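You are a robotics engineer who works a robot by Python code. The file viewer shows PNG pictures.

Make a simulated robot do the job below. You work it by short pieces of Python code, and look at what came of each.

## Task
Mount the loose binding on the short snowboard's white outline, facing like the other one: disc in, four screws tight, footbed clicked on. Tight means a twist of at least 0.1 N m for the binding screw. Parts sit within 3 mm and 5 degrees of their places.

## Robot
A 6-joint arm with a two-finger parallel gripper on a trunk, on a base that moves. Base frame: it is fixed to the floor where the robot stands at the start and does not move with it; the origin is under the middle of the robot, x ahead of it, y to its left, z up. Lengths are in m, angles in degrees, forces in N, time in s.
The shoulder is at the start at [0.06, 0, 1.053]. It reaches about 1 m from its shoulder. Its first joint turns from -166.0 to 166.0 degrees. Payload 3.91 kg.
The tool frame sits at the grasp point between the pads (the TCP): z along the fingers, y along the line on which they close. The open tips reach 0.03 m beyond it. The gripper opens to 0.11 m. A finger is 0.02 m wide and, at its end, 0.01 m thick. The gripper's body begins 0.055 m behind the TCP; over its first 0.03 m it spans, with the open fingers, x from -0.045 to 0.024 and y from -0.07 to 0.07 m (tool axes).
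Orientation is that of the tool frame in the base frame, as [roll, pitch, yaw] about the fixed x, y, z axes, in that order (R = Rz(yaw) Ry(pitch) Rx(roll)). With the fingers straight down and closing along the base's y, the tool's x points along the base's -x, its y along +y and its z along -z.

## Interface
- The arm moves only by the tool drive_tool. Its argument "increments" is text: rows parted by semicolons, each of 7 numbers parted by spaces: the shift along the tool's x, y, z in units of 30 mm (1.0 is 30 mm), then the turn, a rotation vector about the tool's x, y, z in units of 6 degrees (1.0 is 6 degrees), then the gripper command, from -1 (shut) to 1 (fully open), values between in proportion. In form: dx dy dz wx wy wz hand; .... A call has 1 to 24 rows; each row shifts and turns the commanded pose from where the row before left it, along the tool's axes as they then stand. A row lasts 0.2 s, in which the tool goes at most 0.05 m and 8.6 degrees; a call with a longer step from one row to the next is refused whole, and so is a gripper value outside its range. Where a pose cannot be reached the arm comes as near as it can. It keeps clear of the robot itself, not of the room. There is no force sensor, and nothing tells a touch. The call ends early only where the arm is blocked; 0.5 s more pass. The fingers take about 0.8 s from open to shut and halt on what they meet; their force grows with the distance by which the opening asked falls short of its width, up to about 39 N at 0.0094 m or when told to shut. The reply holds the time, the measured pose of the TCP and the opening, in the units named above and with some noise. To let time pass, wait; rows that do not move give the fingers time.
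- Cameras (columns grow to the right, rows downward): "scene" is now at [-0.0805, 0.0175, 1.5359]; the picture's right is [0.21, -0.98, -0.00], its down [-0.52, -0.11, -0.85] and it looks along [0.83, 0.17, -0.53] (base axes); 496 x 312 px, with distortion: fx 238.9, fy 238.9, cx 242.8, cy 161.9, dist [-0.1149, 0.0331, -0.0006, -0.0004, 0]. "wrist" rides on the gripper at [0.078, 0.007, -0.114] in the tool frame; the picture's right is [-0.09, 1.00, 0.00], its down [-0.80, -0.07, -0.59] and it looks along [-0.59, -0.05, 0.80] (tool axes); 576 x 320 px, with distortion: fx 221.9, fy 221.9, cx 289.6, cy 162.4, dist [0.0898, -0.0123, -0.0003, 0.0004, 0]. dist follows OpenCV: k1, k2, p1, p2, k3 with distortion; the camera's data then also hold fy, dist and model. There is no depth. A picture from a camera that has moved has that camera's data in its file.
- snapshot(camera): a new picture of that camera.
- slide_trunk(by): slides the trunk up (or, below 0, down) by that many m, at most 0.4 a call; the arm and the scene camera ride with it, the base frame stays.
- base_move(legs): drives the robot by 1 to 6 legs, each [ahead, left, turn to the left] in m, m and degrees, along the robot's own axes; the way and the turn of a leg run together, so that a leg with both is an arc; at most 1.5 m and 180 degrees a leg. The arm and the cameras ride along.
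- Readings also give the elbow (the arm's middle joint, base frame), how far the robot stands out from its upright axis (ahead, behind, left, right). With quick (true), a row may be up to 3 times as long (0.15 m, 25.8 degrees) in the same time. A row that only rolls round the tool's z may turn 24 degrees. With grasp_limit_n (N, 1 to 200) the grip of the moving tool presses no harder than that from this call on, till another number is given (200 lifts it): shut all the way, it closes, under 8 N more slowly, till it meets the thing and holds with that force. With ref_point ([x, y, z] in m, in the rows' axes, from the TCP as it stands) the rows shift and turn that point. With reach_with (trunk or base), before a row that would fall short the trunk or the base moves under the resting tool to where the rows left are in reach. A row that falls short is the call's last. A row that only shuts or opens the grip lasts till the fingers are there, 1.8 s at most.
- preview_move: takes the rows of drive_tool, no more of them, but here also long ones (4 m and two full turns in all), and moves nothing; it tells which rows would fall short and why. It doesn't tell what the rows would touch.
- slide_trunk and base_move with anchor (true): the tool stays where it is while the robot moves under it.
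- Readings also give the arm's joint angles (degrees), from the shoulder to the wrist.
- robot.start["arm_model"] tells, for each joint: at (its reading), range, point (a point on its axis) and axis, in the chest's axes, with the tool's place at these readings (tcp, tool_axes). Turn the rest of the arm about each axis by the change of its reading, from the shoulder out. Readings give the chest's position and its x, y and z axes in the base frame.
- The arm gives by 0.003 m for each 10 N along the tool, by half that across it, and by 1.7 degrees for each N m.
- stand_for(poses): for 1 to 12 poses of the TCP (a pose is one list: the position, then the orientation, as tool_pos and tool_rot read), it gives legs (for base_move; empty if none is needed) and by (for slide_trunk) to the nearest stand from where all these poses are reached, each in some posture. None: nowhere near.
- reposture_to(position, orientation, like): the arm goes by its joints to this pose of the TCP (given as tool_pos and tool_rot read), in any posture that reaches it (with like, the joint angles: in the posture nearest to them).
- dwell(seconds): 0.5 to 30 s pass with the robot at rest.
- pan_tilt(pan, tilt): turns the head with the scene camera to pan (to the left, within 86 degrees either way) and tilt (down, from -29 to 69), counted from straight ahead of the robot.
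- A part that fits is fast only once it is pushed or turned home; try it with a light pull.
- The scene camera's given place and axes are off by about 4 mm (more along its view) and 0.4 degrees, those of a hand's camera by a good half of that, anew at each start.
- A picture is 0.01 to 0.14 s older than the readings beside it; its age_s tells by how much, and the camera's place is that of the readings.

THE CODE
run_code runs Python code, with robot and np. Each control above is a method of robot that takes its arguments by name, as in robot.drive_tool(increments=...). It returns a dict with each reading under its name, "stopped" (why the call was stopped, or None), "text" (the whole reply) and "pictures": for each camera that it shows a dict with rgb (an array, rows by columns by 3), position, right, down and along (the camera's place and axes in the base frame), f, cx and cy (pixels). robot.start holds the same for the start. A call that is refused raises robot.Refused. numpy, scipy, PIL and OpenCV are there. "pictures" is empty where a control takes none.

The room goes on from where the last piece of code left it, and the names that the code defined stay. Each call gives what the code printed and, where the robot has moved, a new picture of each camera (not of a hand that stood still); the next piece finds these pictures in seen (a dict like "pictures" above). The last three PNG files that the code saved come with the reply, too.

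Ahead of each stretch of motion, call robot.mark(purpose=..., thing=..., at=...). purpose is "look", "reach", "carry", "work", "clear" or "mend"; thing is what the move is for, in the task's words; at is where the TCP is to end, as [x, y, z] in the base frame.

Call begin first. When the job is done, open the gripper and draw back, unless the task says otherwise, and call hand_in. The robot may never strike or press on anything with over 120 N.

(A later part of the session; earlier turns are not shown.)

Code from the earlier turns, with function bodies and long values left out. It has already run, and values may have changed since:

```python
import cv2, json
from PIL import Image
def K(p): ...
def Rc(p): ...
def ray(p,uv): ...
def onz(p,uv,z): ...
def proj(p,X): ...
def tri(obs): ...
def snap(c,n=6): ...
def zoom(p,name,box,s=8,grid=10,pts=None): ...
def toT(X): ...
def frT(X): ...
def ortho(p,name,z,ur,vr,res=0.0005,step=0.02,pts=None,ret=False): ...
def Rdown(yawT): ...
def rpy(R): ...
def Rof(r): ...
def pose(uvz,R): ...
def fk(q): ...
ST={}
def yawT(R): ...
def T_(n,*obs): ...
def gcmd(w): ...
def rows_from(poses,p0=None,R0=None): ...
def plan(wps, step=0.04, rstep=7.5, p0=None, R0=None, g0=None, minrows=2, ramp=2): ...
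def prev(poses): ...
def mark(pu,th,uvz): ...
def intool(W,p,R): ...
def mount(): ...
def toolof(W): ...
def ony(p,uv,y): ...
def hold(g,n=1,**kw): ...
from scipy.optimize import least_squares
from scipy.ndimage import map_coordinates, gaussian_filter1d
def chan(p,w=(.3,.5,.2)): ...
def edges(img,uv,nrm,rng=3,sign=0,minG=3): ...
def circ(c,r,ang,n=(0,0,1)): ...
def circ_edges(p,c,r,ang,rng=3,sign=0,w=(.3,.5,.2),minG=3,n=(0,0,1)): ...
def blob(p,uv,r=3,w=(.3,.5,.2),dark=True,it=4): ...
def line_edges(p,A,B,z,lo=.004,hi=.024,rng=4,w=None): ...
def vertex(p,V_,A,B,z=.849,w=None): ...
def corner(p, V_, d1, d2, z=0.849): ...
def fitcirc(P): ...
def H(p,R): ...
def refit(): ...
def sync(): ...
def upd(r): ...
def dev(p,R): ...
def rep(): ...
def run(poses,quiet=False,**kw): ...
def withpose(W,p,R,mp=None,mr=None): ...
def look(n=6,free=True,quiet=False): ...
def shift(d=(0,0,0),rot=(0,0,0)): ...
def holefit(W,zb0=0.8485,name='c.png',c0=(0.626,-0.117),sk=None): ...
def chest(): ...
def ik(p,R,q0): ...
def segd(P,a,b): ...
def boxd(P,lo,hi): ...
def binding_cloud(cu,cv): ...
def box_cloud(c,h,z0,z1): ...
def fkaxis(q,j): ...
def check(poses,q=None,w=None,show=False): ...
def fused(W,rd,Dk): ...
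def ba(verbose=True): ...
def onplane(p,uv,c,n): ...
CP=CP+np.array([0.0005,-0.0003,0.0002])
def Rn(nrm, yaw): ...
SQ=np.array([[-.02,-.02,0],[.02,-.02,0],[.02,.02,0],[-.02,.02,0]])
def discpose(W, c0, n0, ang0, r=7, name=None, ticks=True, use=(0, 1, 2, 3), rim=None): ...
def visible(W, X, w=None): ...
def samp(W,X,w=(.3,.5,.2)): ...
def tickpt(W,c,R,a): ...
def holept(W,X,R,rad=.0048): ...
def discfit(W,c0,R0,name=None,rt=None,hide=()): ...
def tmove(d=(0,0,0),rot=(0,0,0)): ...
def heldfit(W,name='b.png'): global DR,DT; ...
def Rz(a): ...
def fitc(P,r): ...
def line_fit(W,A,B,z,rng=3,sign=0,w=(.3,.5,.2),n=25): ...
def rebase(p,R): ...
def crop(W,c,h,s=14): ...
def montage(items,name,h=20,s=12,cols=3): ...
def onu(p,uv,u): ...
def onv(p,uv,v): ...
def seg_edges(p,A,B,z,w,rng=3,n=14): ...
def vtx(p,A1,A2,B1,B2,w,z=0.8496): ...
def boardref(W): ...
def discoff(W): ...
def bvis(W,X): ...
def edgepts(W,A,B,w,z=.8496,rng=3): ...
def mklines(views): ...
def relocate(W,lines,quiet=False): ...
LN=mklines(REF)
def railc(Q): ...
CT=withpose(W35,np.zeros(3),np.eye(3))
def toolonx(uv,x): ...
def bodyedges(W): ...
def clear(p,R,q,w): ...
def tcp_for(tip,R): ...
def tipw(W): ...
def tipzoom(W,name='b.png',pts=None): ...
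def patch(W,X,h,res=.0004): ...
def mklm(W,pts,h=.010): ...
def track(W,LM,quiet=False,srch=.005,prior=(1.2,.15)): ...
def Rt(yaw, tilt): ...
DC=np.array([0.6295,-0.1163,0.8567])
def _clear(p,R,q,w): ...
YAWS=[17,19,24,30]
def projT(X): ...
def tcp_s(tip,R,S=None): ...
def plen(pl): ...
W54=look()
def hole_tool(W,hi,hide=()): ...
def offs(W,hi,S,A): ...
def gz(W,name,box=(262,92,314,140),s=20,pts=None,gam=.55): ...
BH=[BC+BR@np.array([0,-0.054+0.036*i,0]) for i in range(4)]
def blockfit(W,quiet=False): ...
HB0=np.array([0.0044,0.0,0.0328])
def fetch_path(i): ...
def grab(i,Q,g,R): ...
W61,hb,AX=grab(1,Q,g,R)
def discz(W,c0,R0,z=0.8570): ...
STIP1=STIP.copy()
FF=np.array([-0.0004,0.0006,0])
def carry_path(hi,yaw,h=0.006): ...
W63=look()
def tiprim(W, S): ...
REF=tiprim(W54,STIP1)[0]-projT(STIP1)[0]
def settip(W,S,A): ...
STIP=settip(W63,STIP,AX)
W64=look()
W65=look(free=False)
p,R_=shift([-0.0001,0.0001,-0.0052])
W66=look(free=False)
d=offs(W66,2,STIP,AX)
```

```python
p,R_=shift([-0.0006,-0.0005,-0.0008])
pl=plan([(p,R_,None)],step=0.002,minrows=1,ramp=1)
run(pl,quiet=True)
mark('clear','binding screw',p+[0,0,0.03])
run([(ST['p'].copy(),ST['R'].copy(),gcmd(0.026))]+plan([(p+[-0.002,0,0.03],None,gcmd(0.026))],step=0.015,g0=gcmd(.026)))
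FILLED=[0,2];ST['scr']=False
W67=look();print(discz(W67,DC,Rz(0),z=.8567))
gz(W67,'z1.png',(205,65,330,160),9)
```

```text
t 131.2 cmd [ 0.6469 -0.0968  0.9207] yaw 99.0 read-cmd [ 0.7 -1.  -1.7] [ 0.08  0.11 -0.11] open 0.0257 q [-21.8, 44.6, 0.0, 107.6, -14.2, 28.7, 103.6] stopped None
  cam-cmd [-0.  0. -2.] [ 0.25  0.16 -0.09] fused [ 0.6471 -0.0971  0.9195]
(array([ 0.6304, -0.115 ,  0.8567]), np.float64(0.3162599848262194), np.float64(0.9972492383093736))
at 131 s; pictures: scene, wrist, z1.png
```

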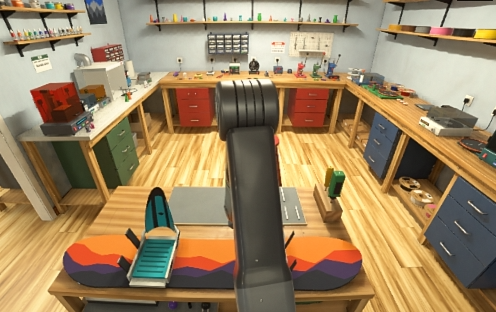

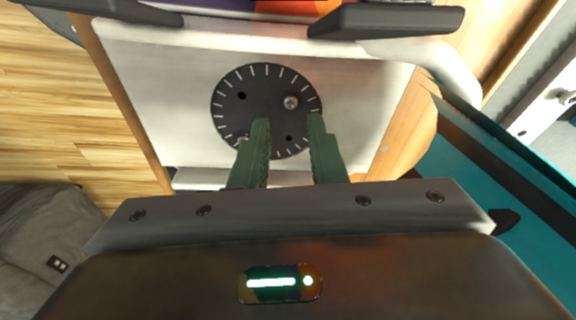

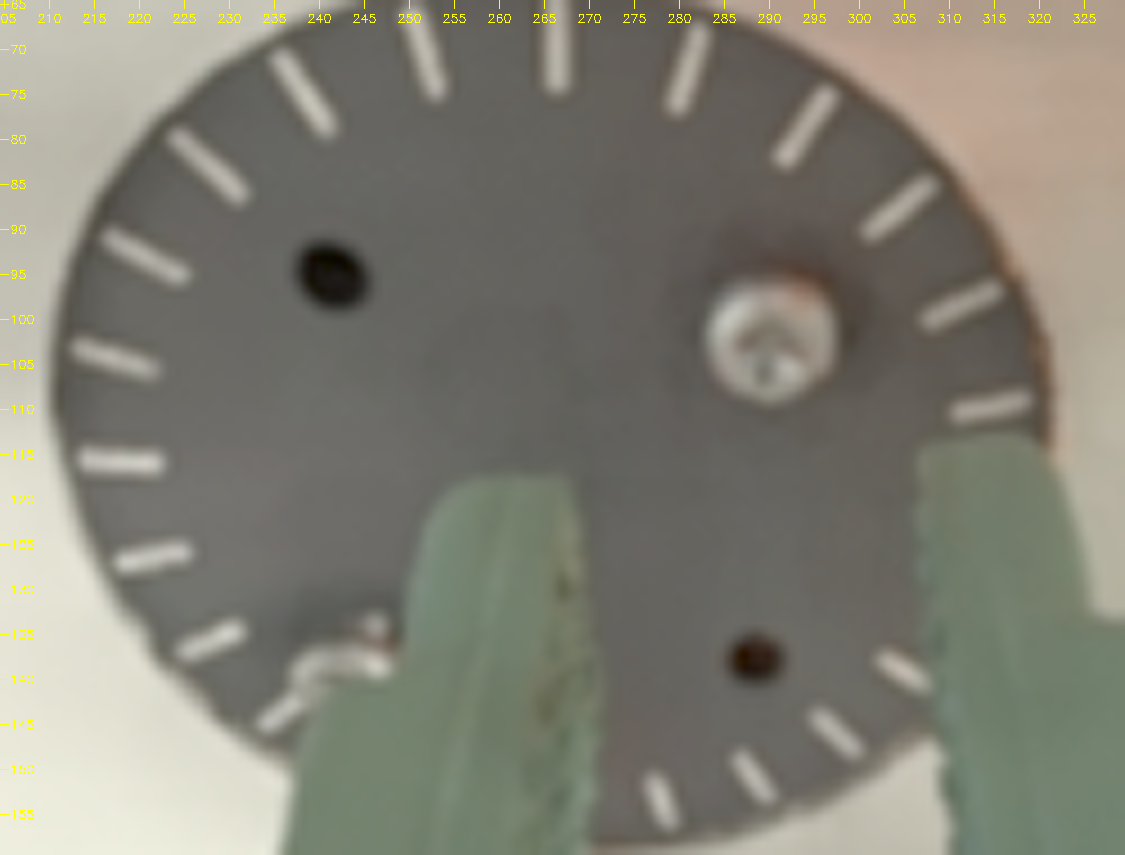

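```python
def fetch_path2(i):
    R=Rt(YAWS[i],7);g=BH[i]-toT(R@HB0);c=toT(ST['p'])
    v=g[1]
    wp=[((min(c[0],.64),c[1]+.003,0.98),None,gcmd(.026)),((0.685,-0.035,1.025),Rt(82,7),None),((0.785,0.002,1.02),Rt(56,7),None),((0.868,max(v+.02,-.055),0.985),Rt(YAWS[i]+9,7),None),((g[0]+.008,v+.003,0.94),R,None),(g+[0.001,0,0.018],R,None)]
    return plan(wp,ramp=3),g,R
pl,g,R=fetch_path2(2);check(pl,show=True);print(g,len(pl),plen(pl))
pl_,_,_=fetch_path(2);check(pl_);print(plen(pl_))
```

```text
0 [ 0.6434 -0.0966  0.9355] 99 [-22.  42.   0. 108. -14.  30. 103.] {'bind': ('body', np.float64(0.038)), 'other': ('cam', np.float64(0.172)), 'green': ('body2', np.float64(0.312)), 'yellow': ('body2', np.float64(0.374))}
1 [ 0.6403 -0.0955  0.9623] 99 [-22.  38.   0. 108. -12.  34. 102.] {'bind': ('fing', np.float64(0.049)), 'other': ('cam', np.float64(0.182)), 'green': ('body2', np.float64(0.315)), 'yellow': ('body2', np.float64(0.378))}
2 [ 0.6425 -0.0887  0.9914] 96 [-23.  35.   0. 106. -11.  40. 104.] {'bind': ('fing', np.float64(0.05)), 'other': ('cam', np.float64(0.194)), 'green': ('body2', np.float64(0.318)), 'yellow': ('body', np.float64(0.381))}
3 [ 0.6617 -0.0598  1.0152] 89 [-27.  34.   0. 101.  -9.  47. 112.] {'bind': ('fing', np.float64(0.039)), 'other': ('cam', np.float64(0.192)), 'green': ('body', np.float64(0.331)), 'yellow': ('body', np.float64(0.39))}
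4 [ 0.6862 -0.0342  1.025 ] 82 [-29.  36.   0.  95.  -8.  52. 120.] {'bind': ('fing', np.float64(0.026)), 'other': ('cam', np.float64(0.181)), 'green': ('body', np.float64(0.341)), 'yellow': ('body', np.float64(0.395))}
5 [ 0.7113 -0.0196  1.0245] 74 [-29.  39.   0.  90.  -7.  56. 127.] {'bind': ('fing', np.float64(0.028)), 'other': ('cam', np.float64(0.17)), 'green': ('body', np.float64(0.343)), 'yellow': ('body', np.float64(0.392))}
6 [ 0.7399 -0.0071  1.0233] 67 [-30.  42.   0.  83.  -6.  59. 134.] {'bind': ('fing', np.float64(0.042)), 'other': ('cam', np.float64(0.15)), 'green': ('body', np.float64(0.344)), 'yellow': ('body', np.float64(0.388))}
7 [0.7689 0.0006 1.0214] 60 [-29.  45.   0.  77.  -5.  63. 140.] {'bind': ('body', np.float64(0.049)), 'other': ('cam', np.float64(0.145)), 'green': ('body', np.float64(0.343)), 'yellow': ('body', np.float64(0.382))}
8 [0.7972 0.0002 1.0184] 53 [-28.  49.   0.  71.  -5.  66. 145.] {'bind': ('body', np.float64(0.055)), 'other': ('cam', np.float64(0.16)), 'green': ('body', np.float64(0.337)), 'yellow': ('body', np.float64(0.37))}
9 [ 0.8309 -0.0151  1.0106] 46 [-26.  53.   0.  63.  -4.  69. 150.] {'bind': ('body', np.float64(0.058)), 'other': ('cam', np.float64(0.199)), 'green': ('body2', np.float64(0.317)), 'yellow': ('body', np.float64(0.344))}
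10 [ 0.8591 -0.038   0.998 ] 39 [-23.  57.   0.  57.  -3.  72. 154.] {'bind': ('body', np.float64(0.06)), 'other': ('wrist', np.float64(0.226)), 'green': ('body2', np.float64(0.292)), 'yellow': ('body', np.float64(0.314))}
11 [ 0.8677 -0.059   0.9807] 32 [-21.  60.   0.  55.  -3.  71. 158.] {'bind': ('body', np.float64(0.057)), 'other': ('fore', np.float64(0.241)), 'green': ('body2', np.float64(0.27)), 'yellow': ('body2', np.float64(0.293))}
12 [ 0.8615 -0.0786  0.946 ] 25 [-19.  62.   0.  57.  -2.  68. 163.] {'bind': ('body2', np.float64(0.046)), 'other': ('fore', np.float64(0.245)), 'green': ('body2', np.float64(0.251)), 'yellow': ('body2', np.float64(0.277))}
13 [ 0.8564 -0.0825  0.9218] 24 [-18.  63.   0.  59.  -2.  65. 164.] {'bind': ('body2', np.float64(0.043)), 'other': ('fore', np.float64(0.239)), 'green': ('body2', np.float64(0.248)), 'yellow': ('body2', np.float64(0.276))}
14 [ 0.8533 -0.0831  0.9091] 24 [-18.  64.   0.  60.  -2.  63. 164.] {'bind': ('body', np.float64(0.037)), 'other': ('fore', np.float64(0.235)), 'green': ('body2', np.float64(0.247)), 'yellow': ('body2', np.float64(0.277))}
clearance {'bind': ('fing', 0.026, 4), 'other': ('cam', 0.145, 7), 'green': ('body2', 0.247, 14), 'yellow': ('body2', 0.276, 13)} end q [-18.4  63.9   0.   59.6  -2.3  63.1 163.8]
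[ 0.8523 -0.0831  0.8911] 15 0.4530688681847826
clearance {'bind': ('body2', 0.022, 12), 'other': ('cam', 0.172, 0), 'green': ('body', 0.111, 9), 'yellow': ('body', 0.173, 10)} end q [-18.4  63.9   0.   59.6  -2.3  63.1 163.8]
0.5269985216480602
at 131 s; pictures: none, as the robot has not moved
```

```python
mark('reach','binding screw',g)
run(pl)
W68=look();Q=blockfit(W68)
pts=[proj(Q,frT(b+[0,0,0.0095]))[0] for b in BH]
zoom(W68,'z1.png',(220,80,360,150),9,10,pts)
```

```text
t 134.5 cmd [ 0.8533 -0.0831  0.9091] yaw 24.0 read-cmd [ 0.2 -1.6 -1.5] [ 0.17 -0.14 -0.01] open 0.0257 q [-18.3, 63.7, 0.0, 60.0, -2.3, 62.8, 163.7] stopped None
  cam-cmd [ 0.  -1.2 -0.3] [ 0.12 -0.06  0.1 ] fused [ 0.8534 -0.084   0.9085]
  block n 74 med 0.07 tcp-cmd [ 1.  -0.6 -0.1] x [ 0.94  0.28  0.54  0.01  0.07 -0.08]
at 135 s; pictures: scene, wrist, z1.png
```

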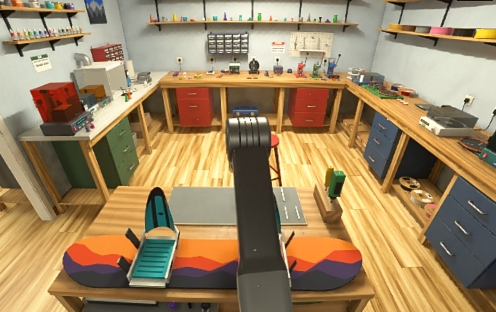

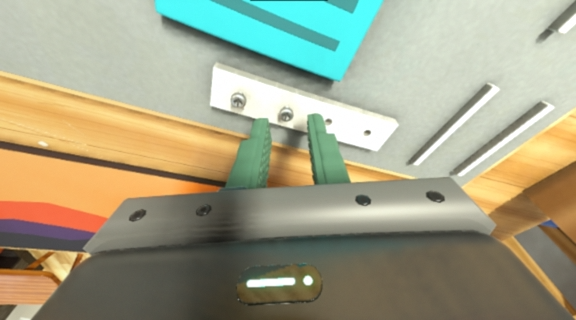

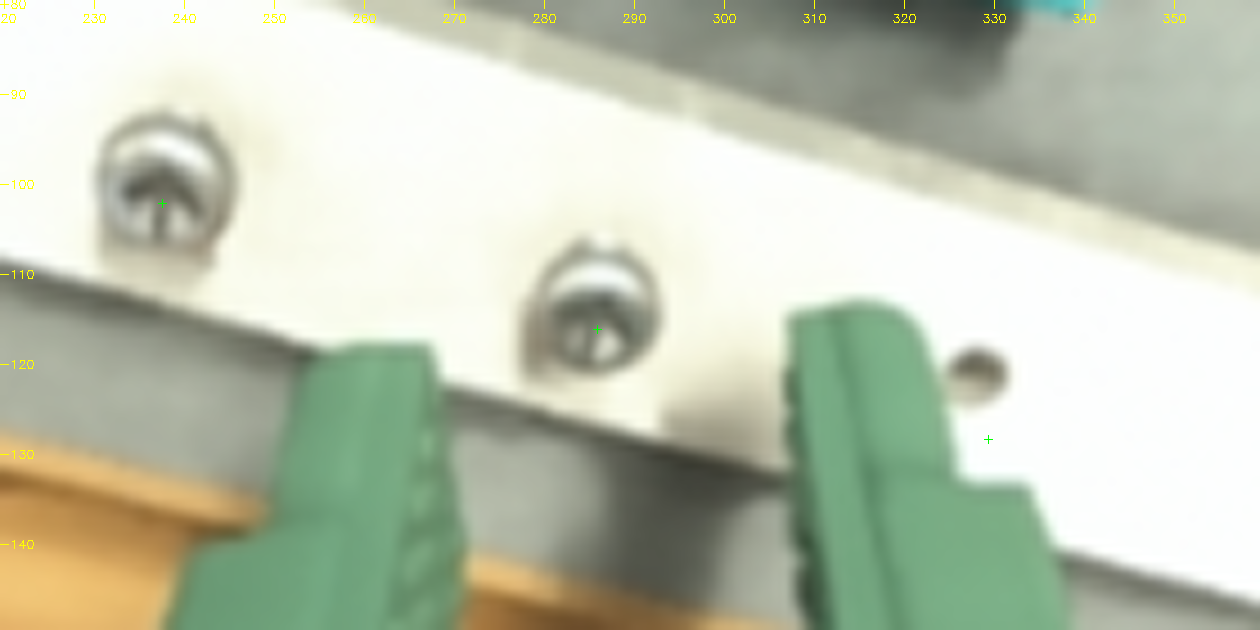

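```python
W69,hb,AX=grab(2,Q,g,R)
if 0.008<ST['open']<0.012:
    mark('carry','binding screw',tcp_s(DC+SQ[1]+[0,0,-0.006],Rt(90,7)))
    run(plan([(toT(ST['p'])+np.array([0,0,0.025]),None,None)],step=0.012))
    W70=look();gz(W70,'z2.png',gam=1)
STIP=hb+AX*0.0063;ST['scr']=True
def carry_path2(hi,yaw,h=0.007):
    R=Rt(yaw,7);hv=tcp_s(DC+SQ[hi]+[0,0,h],R)+FF;c=toT(ST['p'])
    A=[((c[0]+.006,c[1]+.003,0.945),None,None),((0.866,max(c[1]+.02,-.055),0.985),Rt(yawT(ST['R'])+8,7),None),((0.785,0.002,1.025),Rt(56,7),None),((0.685,-0.04,1.035),Rt(78,7),None),((min(hv[0]+.003,.64),hv[1]+.012,0.995),R,None),((hv[0]-.001,hv[1],0.94),R,None),(hv,R,None)]
    return plan(A,ramp=3),hv,R
pl,hv,R=carry_path2(1,88);q=check(pl);print(len(pl),hv)
```

```text
t 136.7 cmd [ 0.8517 -0.0825  0.8911] yaw 24.0 read-cmd [-0.8 -0.6 -1.1] [-0.08  0.18  0.  ] open 0.0099 q [-18.5, 65.2, 0.0, 60.2, -2.4, 61.4, 163.9] stopped None
  cam-cmd [ 0.4  0.9 -0.9] [0.01 0.12 0.15] fused [ 0.8515 -0.0824  0.8901]
  block n 72 med 0.01 tcp-cmd [-0.   0.1 -0.3] x [ 0.18  0.    0.69  0.01  0.21 -0.07]
hole in tool [0.0049 0.0009 0.0324] [[288.7047 119.8701]] head [[288.8503 127.8387]] tip rim [[288.2504 111.4921]]
t 137.8 cmd [ 0.8517 -0.0825  0.9161] yaw 24.0 read-cmd [ 1.  -1.1 -1.2] [-0.08  0.18  0.  ] open 0.0099 q [-18.4, 63.1, 0.0, 60.0, -2.4, 63.7, 163.7] stopped None
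  cam-cmd [ 0.3 -1.2 -0.5] [-0.08  0.26  0.04] fused [ 0.8522 -0.0833  0.9156]
clearance {'bind': ('body', 0.02, 15), 'other': ('cam', 0.149, 6), 'green': ('body2', 0.248, 0), 'yellow': ('body2', 0.278, 0)} end q [-16.4  47.4   0.  106.8 -15.2  27.4 110.2]
16 [ 0.6481 -0.1365  0.9028]
at 138 s; pictures: scene, wrist, z2.png
```

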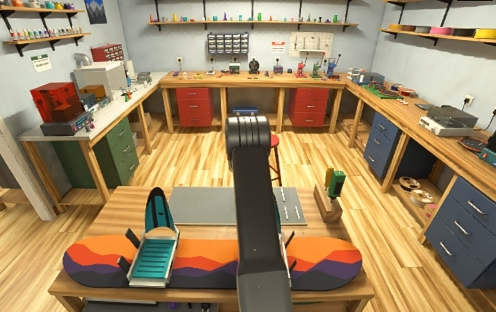

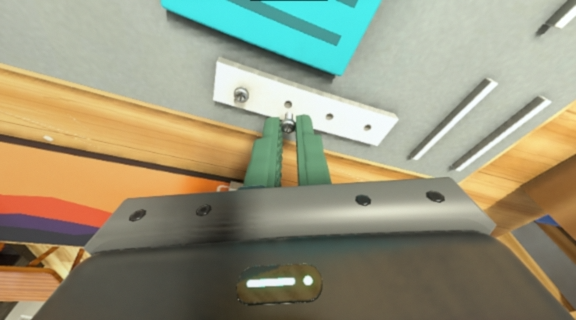

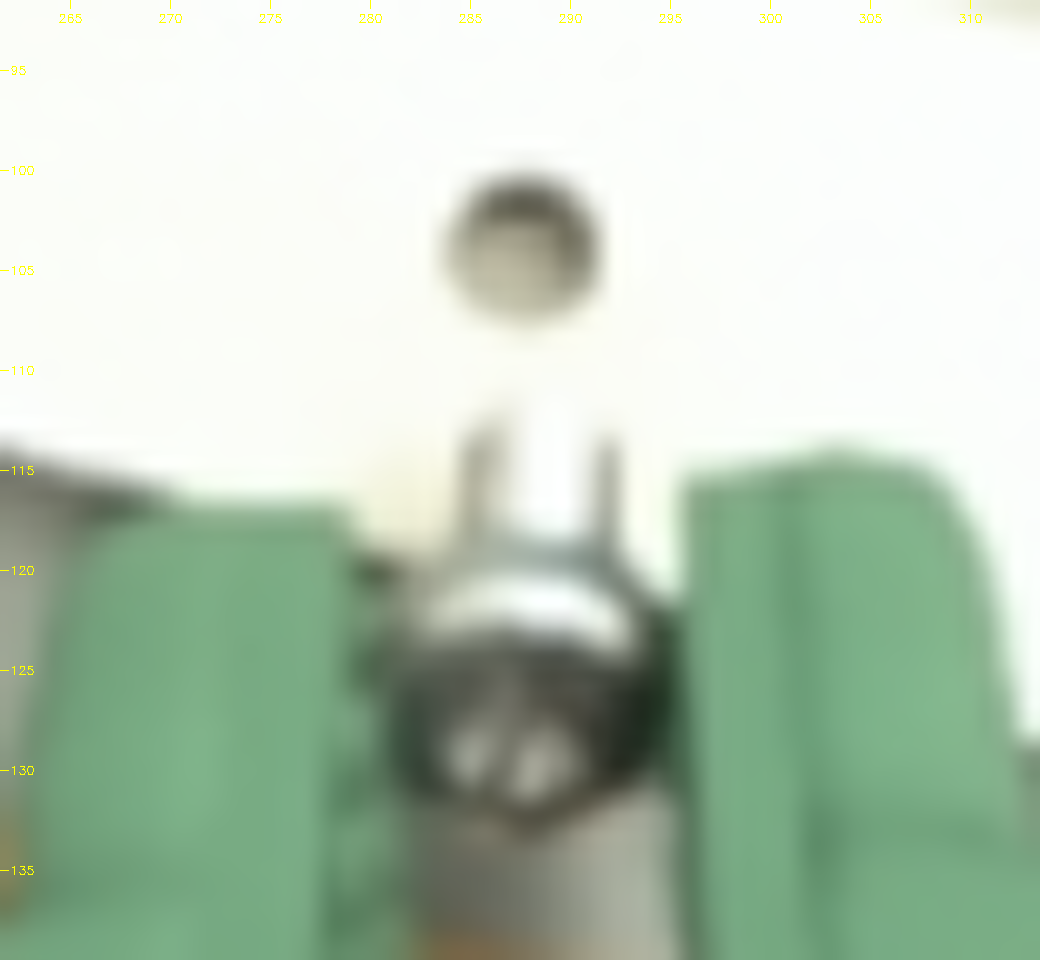

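```python
run(pl)
W71=look()
print('now',tiprim(W71,STIP),projT(STIP))
STIP=settip(W71,STIP,AX);print(STIP)
d=offs(W71,1,STIP,AX)
gz(W71,'z1.png')
```

```text
t 141.4 cmd [ 0.6481 -0.1365  0.9028] yaw 88.0 read-cmd [ 1.8 -2.1 -1.5] [ 0.01  0.3  -0.34] open 0.0099 q [-16.2, 47.6, 0.0, 106.4, -15.2, 27.7, 110.3] stopped None
  cam-cmd [ 0.7 -1.6 -1.5] [ 0.    0.2  -0.31] fused [ 0.649  -0.1378  0.9018]
now (array([288.3426, 111.0465]), np.float64(8.650000000001967)) [[288.6176 115.0965]]
[0.0062 0.0008 0.0386]
disc [ 0.6307 -0.1149  0.8567] 0.26 0.9981 hole px [289.4 108.1] tip px [288.3 114.4] hole - tip (uvz mm) [ 1.02  1.37 -6.28] axis tilt [-0.2  0.1]
at 141 s; pictures: scene, wrist, z1.png
```

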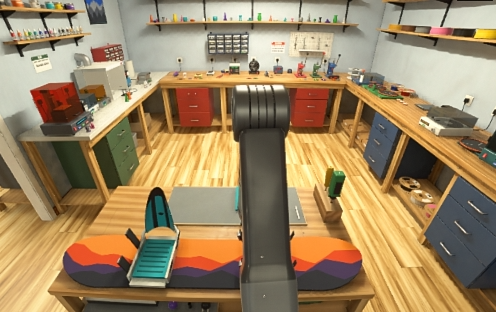

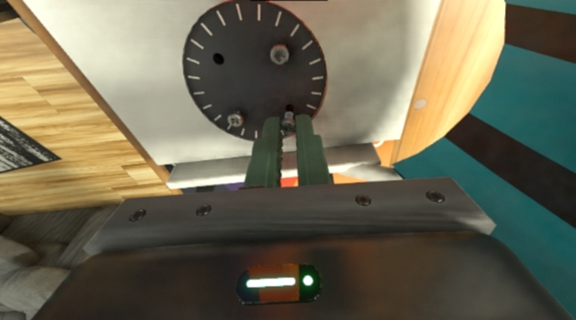

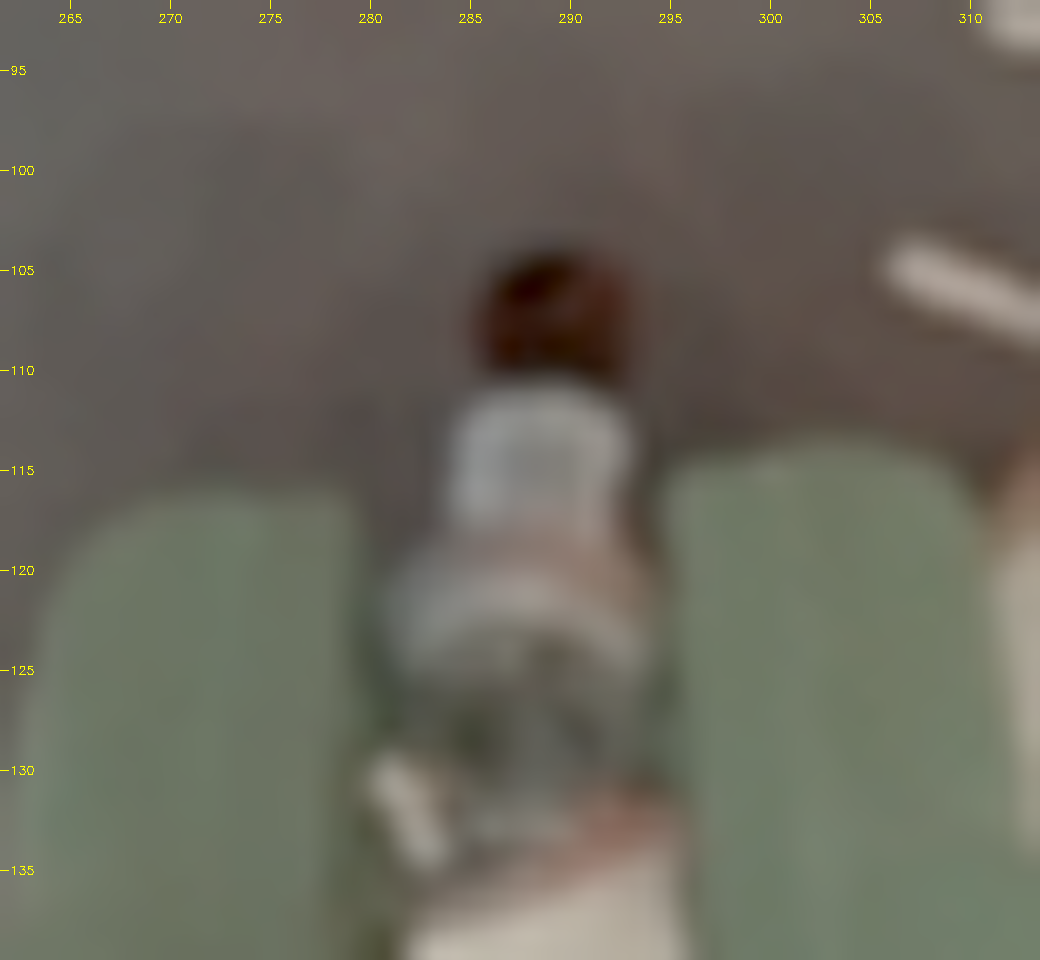

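```python
ims=[]
for k in ['W54','W59','W63','W66','W67','W71']:
    im=ortho(globals()[k],None,0.8496,(0.48,0.80),(-0.30,0.02),0.0007,0.04).copy();cv2.putText(im,k,(380,440),0,.6,(255,0,0),2);ims.append(im)
Image.fromarray(np.vstack([np.hstack(ims[:3]),np.hstack(ims[3:])])).save('o.png')
print(LN)
```

```text
[(array([0.6504, 0.1251]), array([0.6361, 0.0826]), (0, 1, 0), array([0.6433, 0.104 ]), array([ 0.9477, -0.3193])), (array([0.6361, 0.0825]), array([0.6193, 0.0418]), (0, 1, 0), array([0.6279, 0.0627]), array([ 0.9242, -0.382 ])), (array([0.6499, 0.1248]), array([0.6416, 0.1653]), (0, 1, 0), array([0.6463, 0.1427]), array([0.9796, 0.2012])), (array([0.5889, 0.0826]), array([0.6094, 0.0409]), (1, 0, 0), array([0.5992, 0.0615]), array([-0.8977, -0.4407])), (array([0.5892, 0.0831]), array([0.5988, 0.1246]), (1, 0, 0), array([0.594 , 0.1039]), array([ 0.9744, -0.2248])), (array([0.5942, 0.0418]), array([0.5785, 0.0828]), (0, 0, 1), array([0.5864, 0.0621]), array([-0.9342, -0.3566])), (array([0.5946, 0.0421]), array([0.5763, 0.0003]), (0, 0, 1), array([0.5893, 0.03  ]), array([ 0.9163, -0.4006])), (array([0.5785, 0.0828]), array([0.5628, 0.1245]), (0, 0, 1), array([0.5719, 0.1004]), array([-0.936 , -0.3521])), (array([ 0.6555, -0.2069]), array([ 0.6348, -0.2494]), (0, 1, 0), array([ 0.6438, -0.231 ]), array([ 0.8998, -0.4364])), (array([ 0.6342, -0.2491]), array([ 0.6189, -0.29  ]), (0, 1, 0), array([ 0.6274, -0.2674]), array([-0.9366,  0.3505])), (array([ 0.6196, -0.2897]), array([ 0.6434, -0.3329]), (0, 1, 0), array([ 0.6314, -0.3112]), array([-0.8755, -0.4832]))]
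at 141 s; pictures: o.png
```

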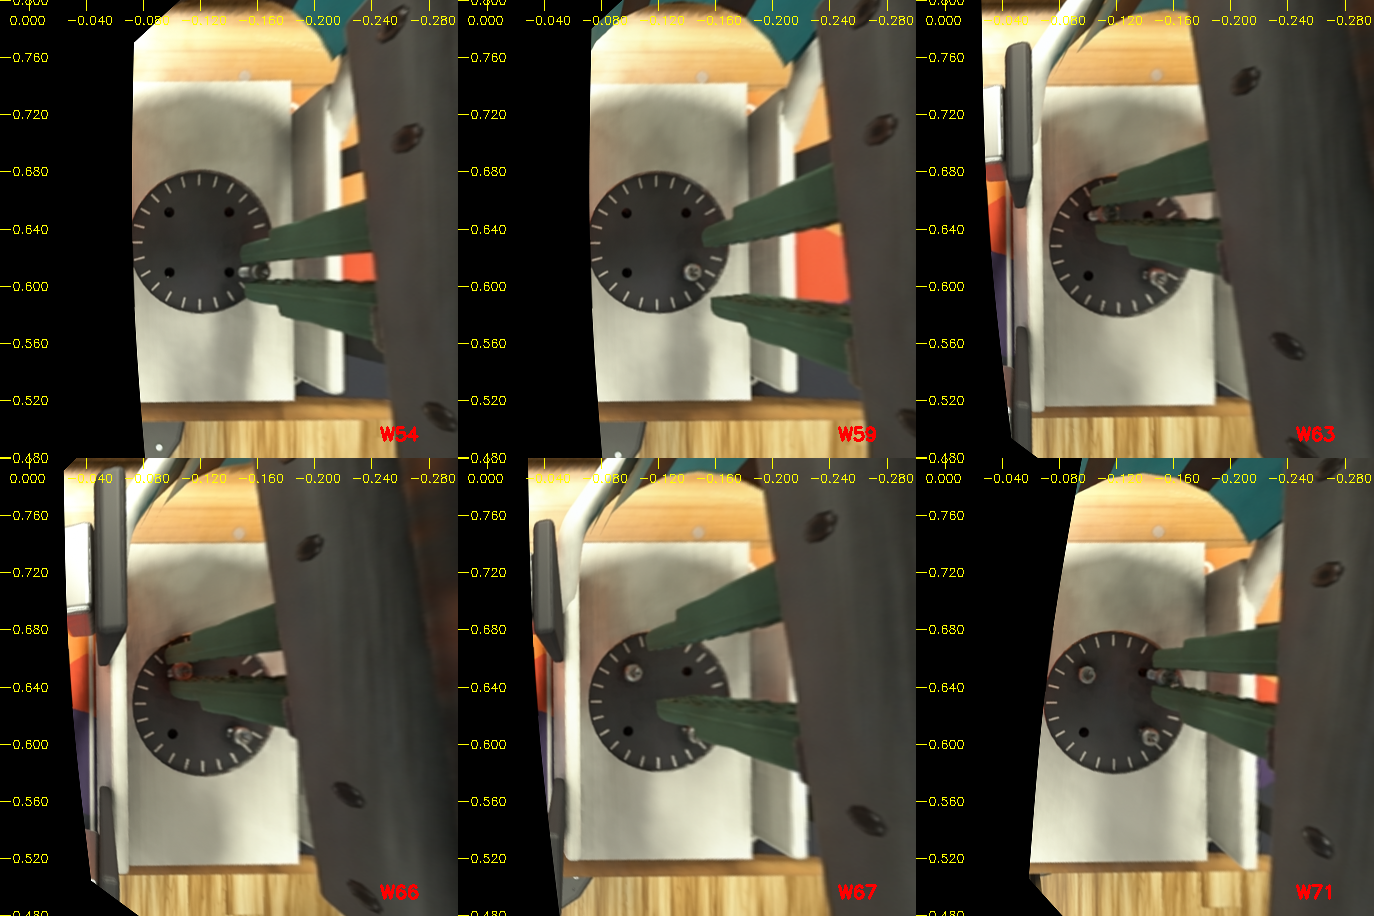

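```python
def knot(W,X0=(0.7565,-0.151,0.841)):
    X=np.array(X0);gq=np.linspace(-.008,.008,41);a,b=np.meshgrid(gq,gq);m=a*a+b*b<=.008**2
    for it in range(5):
        P=X+np.c_[a[m],b[m],0*a[m]]
        v=samp(W,P,(0,0,1))/(samp(W,P,(1,0,0))+1);lo,hi=np.percentile(v,[35,93]);wv=np.clip((v-(lo+hi)/2)/(hi-lo+1e-6)*3+.5,0,1)
        X=X+np.array([wv@a[m],wv@b[m],0])/wv.sum()
    return X
def rel(W,fill,scr):
    global FILLED
    f0,s0=FILLED,ST['scr'];FILLED=fill;ST['scr']=scr
    c,a,s=discz(W,DC,Rz(0),z=.8567);FILLED=f0;ST['scr']=s0
    Q=withpose(W,W['tp']+frT([0,0,(1/s-1)*(W['position'][2]-.8567)]),W['tR'])
    FILLED=fill;ST['scr']=scr;c2,a,s2=discz(Q,DC,Rz(0),z=.8567);FILLED=f0;ST['scr']=s0
    k=knot(Q);e=line_fit(Q,(.4985,-.09),(.4985,-.19),.841,rng=4)
    return c2,round(a,2),round(s,4),'knot-disc',np.round((k-c2)[:2]*1e3,2),'edge-disc',np.round((e[0][0]-c2[0])*1e3,2),e[1:]
for k,f,s in [('W54',[],1),('W55',[],1),('W57',[],1),('W59',[0],0),('W63',[0],1),('W64',[0],1),('W65',[0],1),('W66',[0],1),('W67',[0,2],0),('W71',[0,2],1)]:
    print(k,*rel(globals()[k],f,s))
im=np.hstack([ortho(globals()[k],None,0.841,(0.735,0.78),(-0.175,-0.13),0.00015,0.01,[knot(globals()[k])]) for k in ['W54','W63','W67','W71']]);Image.fromarray(im).save('o.png')
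```

```text
W54 [ 0.6296 -0.1159  0.8567] 0.21 1.0039 knot-disc [116.87 -41.55] edge-disc -129.1 (np.float64(-88.92), np.float64(0.65))
W55 [ 0.6293 -0.1153  0.8567] 0.22 0.9969 knot-disc [117.85 -39.86] edge-disc -129.28 (np.float64(-89.33), np.float64(0.4))
W57 [ 0.6292 -0.1161  0.8567] 0.29 0.9962 knot-disc [119.08 -40.49] edge-disc -128.98 (np.float64(-88.93), np.float64(0.79))
W59 [ 0.6294 -0.1158  0.8567] 0.27 0.9983 knot-disc [115.27 -41.02] edge-disc -129.43 (np.float64(-88.95), np.float64(0.95))
W63 [ 0.629  -0.1164  0.8567] 0.45 0.9966 knot-disc [122.88 -39.74] edge-disc -128.79 (np.float64(-89.11), np.float64(0.95))
W64 [ 0.6291 -0.1167  0.8567] 0.04 1.0002 knot-disc [116.97 -39.09] edge-disc -128.36 (np.float64(-89.29), np.float64(0.66))
W65 [ 0.6305 -0.1174  0.8567] -0.04 1.0006 knot-disc [116.97 -38.84] edge-disc -128.57 (np.float64(-87.75), np.float64(0.97))
W66 [ 0.6291 -0.116   0.8567] -0.0 1.0005 knot-disc [115.71 -39.04] edge-disc -128.23 (np.float64(-89.54), np.float64(0.1))
W67 [ 0.6304 -0.1153  0.8567] 0.32 0.9972 knot-disc [114.33 -39.64] edge-disc -129.96 (np.float64(-89.55), np.float64(0.07))
W71 [ 0.6306 -0.115   0.8567] 0.26 0.9981 knot-disc [122.64 -39.93] edge-disc -129.24 (np.float64(-90.51), np.float64(1.57))
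at 141 s; pictures: o.png
```

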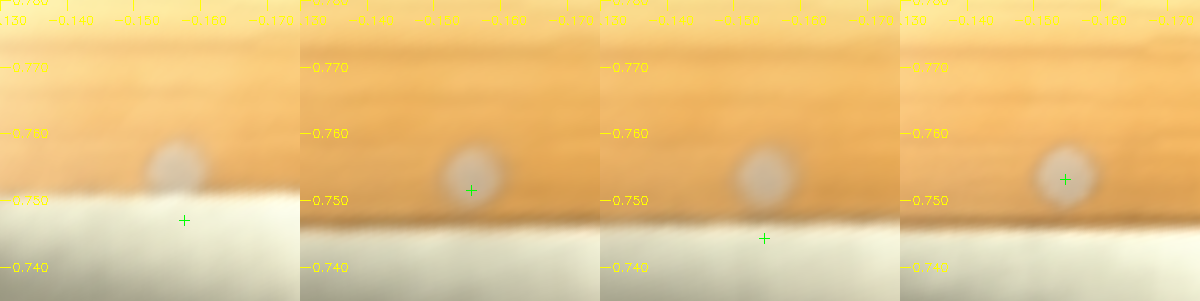

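```python
def knot(W,X0=(0.7535,-0.1555,0.841)):
    X=np.array(X0);an=np.radians(np.r_[-110:111:10]);U=np.c_[np.cos(an),np.sin(an),0*an];t=np.linspace(.002,.0075,56)
    for it in range(4):
        P=X+t[None,:,None]*U[:,None,:]
        v=samp(W,P,(0,0,1))/(samp(W,P,(1,0,0))+1);gr=-np.gradient(gaussian_filter1d(v,4,axis=1),axis=1);r=t[gr.argmax(1)]
        E=X+r[:,None]*U
        s=least_squares(lambda x:(np.linalg.norm(E[:,:2]-x,axis=1)-.0045)*1e3,X[:2],loss='cauchy',f_scale=.3);X=np.r_[s.x,X[2]]
    return X
def rel(W,fill,scr):
    global FILLED
    f0,s0=FILLED,ST['scr'];FILLED=fill;ST['scr']=scr
    c,a,s=discz(W,DC,Rz(0),z=.8567)
    Q=withpose(W,W['tp']+frT([0,0,(1/s-1)*(W['position'][2]-.8567)]),W['tR'])
    c2,a,s2=discz(Q,DC,Rz(0),z=.8567);FILLED=f0;ST['scr']=s0
    k=knot(Q);e=line_fit(Q,(.5005,-.10),(.5005,-.16),.841,rng=2.5)
    h=line_fit(Q,(.7345,-.085),(.7345,-.15),.859,rng=3);t=line_fit(Q,(.524,-.085),(.524,-.15),.859,rng=3)
    return c2,round(a,2),round(s,4),'knot',k,'knot-disc',np.round((k-c2)[:2]*1e3,2),'edge-disc',np.round((e[0][0]-c2[0])*1e3,2),e[1:],'plate mid-disc',np.round(((h[0][0]+t[0][0])/2-c2[0])*1e3,2),np.round((h[0][0]-t[0][0])*1e3,1)
for k,f,s in [('W54',[],1),('W55',[],1),('W57',[],1),('W59',[0],0),('W63',[0],1),('W64',[0],1),('W65',[0],1),('W66',[0],1),('W67',[0,2],0),('W71',[0,2],1)]:
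    print(k,*rel(globals()[k],f,s))
```

```text
W54 [ 0.6296 -0.1159  0.8567] 0.21 1.0039 knot [ 0.7533 -0.1561  0.841 ] knot-disc [123.75 -40.16] edge-disc -129.09 (np.float64(-88.85), np.float64(0.26)) plate mid-disc 0.08 210.4
W55 [ 0.6293 -0.1153  0.8567] 0.22 0.9969 knot [ 0.753  -0.1554  0.841 ] knot-disc [123.77 -40.07] edge-disc -129.25 (np.float64(-89.35), np.float64(0.13)) plate mid-disc -0.05 210.7
W57 [ 0.6292 -0.1161  0.8567] 0.29 0.9962 knot [ 0.7531 -0.156   0.841 ] knot-disc [123.86 -39.99] edge-disc -128.89 (np.float64(-89.1), np.float64(0.16)) plate mid-disc 0.1 210.5
W59 [ 0.6294 -0.1158  0.8567] 0.27 0.9983 knot [ 0.7529 -0.1559  0.841 ] knot-disc [123.54 -40.06] edge-disc -129.34 (np.float64(-88.76), np.float64(0.35)) plate mid-disc 0.0 210.4
W63 [ 0.629  -0.1164  0.8567] 0.45 0.9966 knot [ 0.7534 -0.1563  0.841 ] knot-disc [124.31 -39.87] edge-disc -128.66 (np.float64(-89.55), np.float64(0.1)) plate mid-disc 0.06 211.2
W64 [ 0.6291 -0.1167  0.8567] 0.04 1.0002 knot [ 0.7527 -0.156   0.841 ] knot-disc [123.63 -39.27] edge-disc -128.28 (np.float64(-89.57), np.float64(0.06)) plate mid-disc -0.03 210.3
W65 [ 0.6305 -0.1174  0.8567] -0.04 1.0006 knot [ 0.7544 -0.1564  0.841 ] knot-disc [123.96 -38.96] edge-disc -128.47 (np.float64(-89.46), np.float64(0.12)) plate mid-disc -0.06 210.7
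W66 [ 0.6291 -0.116   0.8567] -0.0 1.0005 knot [ 0.7529 -0.1551  0.841 ] knot-disc [123.84 -39.11] edge-disc -128.29 (np.float64(-89.47), np.float64(0.09)) plate mid-disc -0.08 210.5
W67 [ 0.6304 -0.1153  0.8567] 0.32 0.9972 knot [ 0.7532 -0.1554  0.841 ] knot-disc [122.82 -40.11] edge-disc -130.05 (np.float64(-89.59), np.float64(0.08)) plate mid-disc 0.32 210.5
W71 [ 0.6306 -0.115   0.8567] 0.26 0.9981 knot [ 0.7534 -0.155   0.841 ] knot-disc [122.74 -39.98] edge-disc -129.0 (np.float64(-89.27), np.float64(0.09)) plate mid-disc 0.53 210.3
at 141 s; pictures: none, as the robot has not moved
```

```python
def dpose(W,fill,scr):
    global FILLED
    f0,s0=FILLED,ST['scr'];FILLED=fill;ST['scr']=scr
    c,a,s=discz(W,DC,Rz(0),z=.8567)
    Q=withpose(W,W['tp']+frT([0,0,(1/s-1)*(W['position'][2]-.8567)]),W['tR'])
    c2,a,s2=discz(Q,DC,Rz(0),z=.8567);FILLED=f0;ST['scr']=s0
    return Q,c2,a
ims=[]
for k,f,s,hi in [('W58',[0],0,0),('W59',[0],0,0),('W63',[0],1,0),('W71',[0,2],1,0),('W67',[0,2],0,2),('W71',[0,2],1,2)]:
    Q,c,a=dpose(globals()[k],f,s);X=c+SQ[hi]@Rz(a).T
    im=ortho(Q,None,0.8567+.0075,(X[0]-.011,X[0]+.011),(X[1]-.011,X[1]+.011),0.00006,1,[X]+[X+.0055*np.array([np.cos(t),np.sin(t),0]) for t in np.radians(np.r_[0:360:45])]).copy()[:360,:360]
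    im=(255*(im/255.)**.6).astype(np.uint8);cv2.putText(im,k+' %d'%hi,(10,30),0,.6,(255,0,0),2);ims.append(im);print(k,hi,np.round(toT(Q['position'])-X,3))
Image.fromarray(np.vstack([np.hstack(ims[:3]),np.hstack(ims[3:])])).save('o.png')
```

```text
W58 0 [-0.004  0.089  0.136]
W59 0 [-0.003  0.089  0.166]
W63 0 [0.034 0.129 0.15 ]
W71 0 [0.05  0.086 0.149]
W67 2 [-0.009  0.087  0.167]
W71 2 [0.01  0.046 0.149]
at 141 s; pictures: o.png
```

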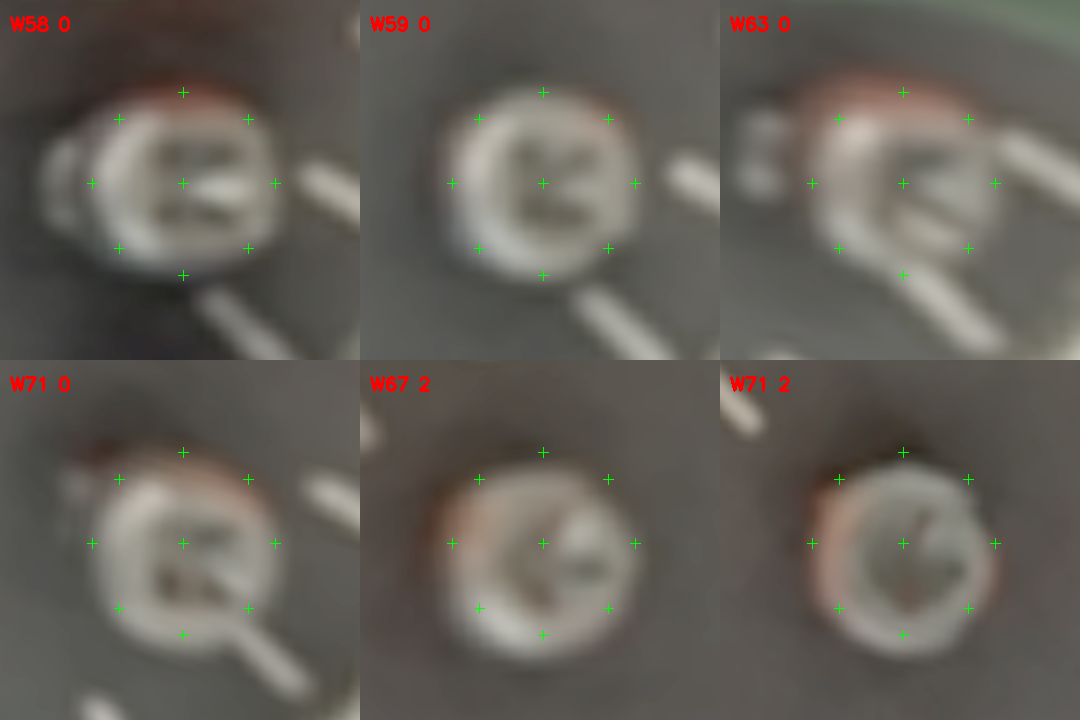

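```python
p,R_=shift(d*np.array([1,.8,1])+[-0.0005,0,0.0016])
run(plan([(p,R_,None)],step=0.004))
W72=look();d=offs(W72,1,STIP,AX)
gz(W72,'z1.png')
```

```text
t 142.1 cmd [ 0.6487 -0.1355  0.8981] yaw 88.0 read-cmd [ 1.  -2.3 -0.8] [ 0.    0.1  -0.11] open 0.0099 q [-16.4, 48.2, 0.0, 106.5, -15.6, 27.1, 110.8] stopped None
  cam-cmd [-0.7 -2.4 -1.2] [-0.2   0.2  -0.22] fused [ 0.6488 -0.137   0.8974]
disc [ 0.6301 -0.1161  0.8567] 0.34 1.0007 hole px [289.3 113.5] tip px [288.3 114.4] hole - tip (uvz mm) [ 0.72 -0.27 -1.54] axis tilt [-0.1  0. ]
at 142 s; pictures: scene, wrist, z1.png
```

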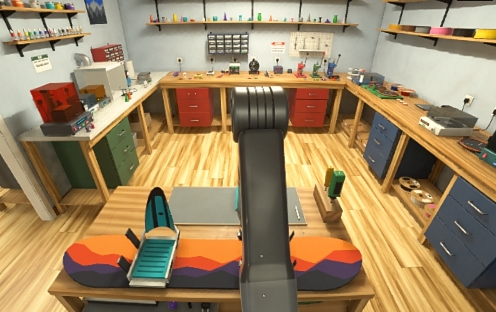

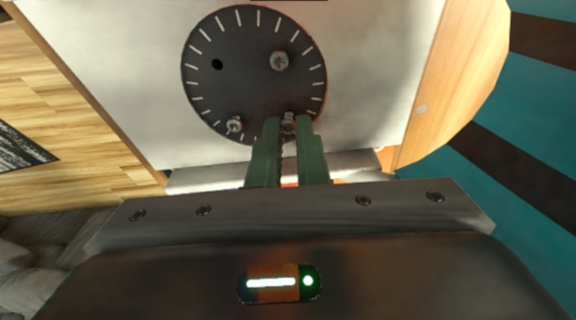

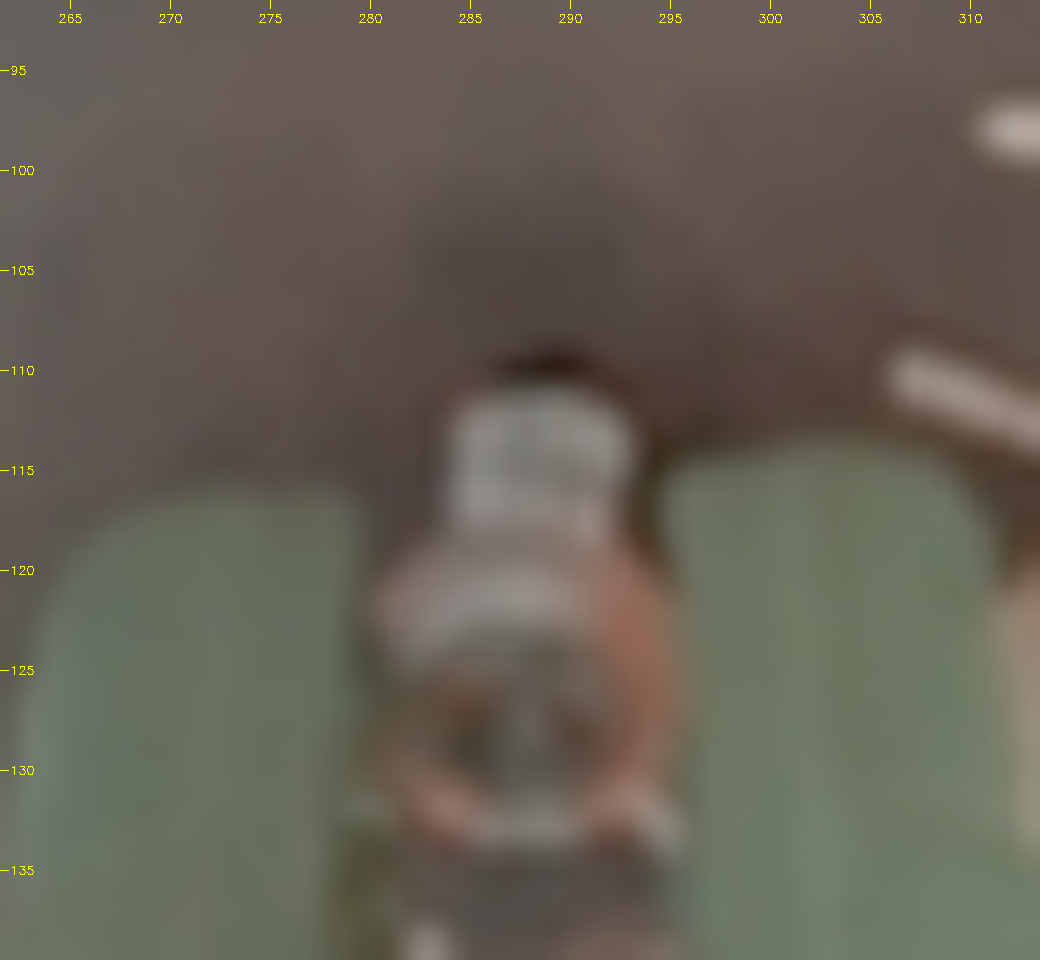

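```python
p,R_=shift([0.0003,-0.0002,-0.0058])
run(plan([(p,R_,None)],step=0.002))
W73=look(free=False);d=offs(W73,1,STIP,AX)
gz(W73,'z1.png')
print(*rel(W73,[0,2],1))
```

```text
t 143.4 cmd [ 0.649  -0.1357  0.8923] yaw 88.0 read-cmd [ 1.6 -0.1 -1. ] [-0.   0.  -0.3] open 0.0099 q [-16.5, 49.1, 0.0, 106.5, -16.0, 26.2, 111.4] stopped None
  cam-cmd [ 0.9  0.8 -0.9] [-0.09  0.17 -0.29] fused [ 0.6502 -0.1353  0.8913]
disc [ 0.6313 -0.1154  0.8567] 0.23 1.0015 hole px [289.2 119.3] tip px [288.3 114.4] hole - tip (uvz mm) [ 0.45 -1.3   4.64] axis tilt [-0.1  0.1]
[ 0.6314 -0.1153  0.8567] 0.23 1.0015 knot [ 0.7543 -0.1553  0.841 ] knot-disc [122.96 -40.09] edge-disc -129.09 (np.float64(-89.3), np.float64(0.09)) plate mid-disc -0.31 209.4
at 143 s; pictures: scene, wrist, z1.png
```

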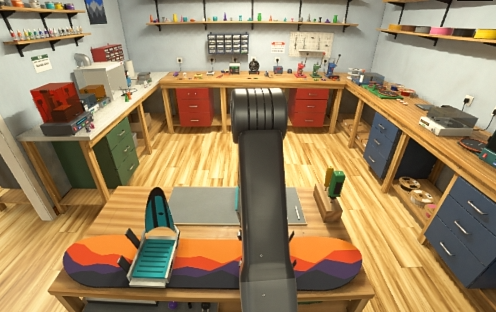

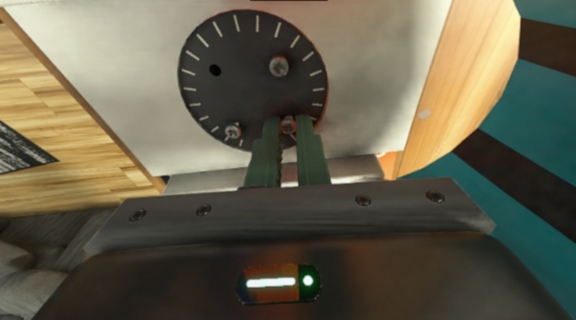

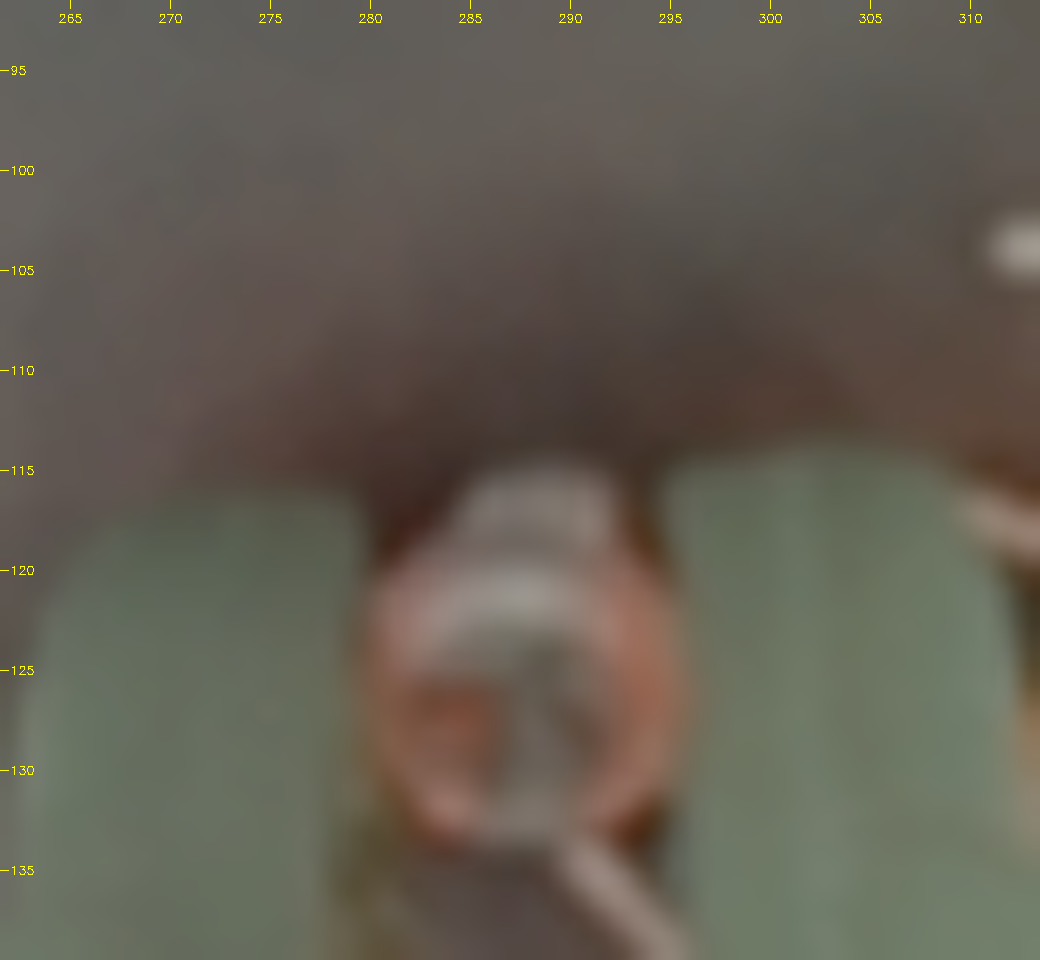

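```python
p,R_=shift([-0.0001,-0.0010,0])
run(plan([(p,R_,None)],step=0.002,minrows=1,ramp=1),quiet=True)
mark('clear','binding screw',p+[0,0,0.03])
run([(ST['p'].copy(),ST['R'].copy(),gcmd(0.017))],quiet=True)
run(plan([(p+[0,0,0.012],None,gcmd(0.017)),(p+[-0.003,0.002,0.035],None,gcmd(0.026))],step=0.015))
FILLED=[0,1,2];ST['scr']=False
W74=look();print(*rel(W74,FILLED,0))
gz(W74,'z1.png',(195,10,330,130),8)
```

```text
t 145.8 cmd [ 0.6459 -0.1347  0.9273] yaw 88.0 read-cmd [ 1.5 -1.6 -1.2] [-0.   -0.1  -0.29] open 0.0255 q [-16.6, 44.0, 0.0, 106.8, -13.9, 30.7, 109.1] stopped None
  cam-cmd [ 0.8 -1.4 -0.1] [-0.2  -0.04 -0.22] fused [ 0.6466 -0.1356  0.9269]
[ 0.6301 -0.1153  0.8567] 0.32 1.0063 knot [ 0.7527 -0.1553  0.841 ] knot-disc [122.63 -39.96] edge-disc -129.63 (np.float64(-89.23), np.float64(0.13)) plate mid-disc 0.33 210.3
at 146 s; pictures: scene, wrist, z1.png
```

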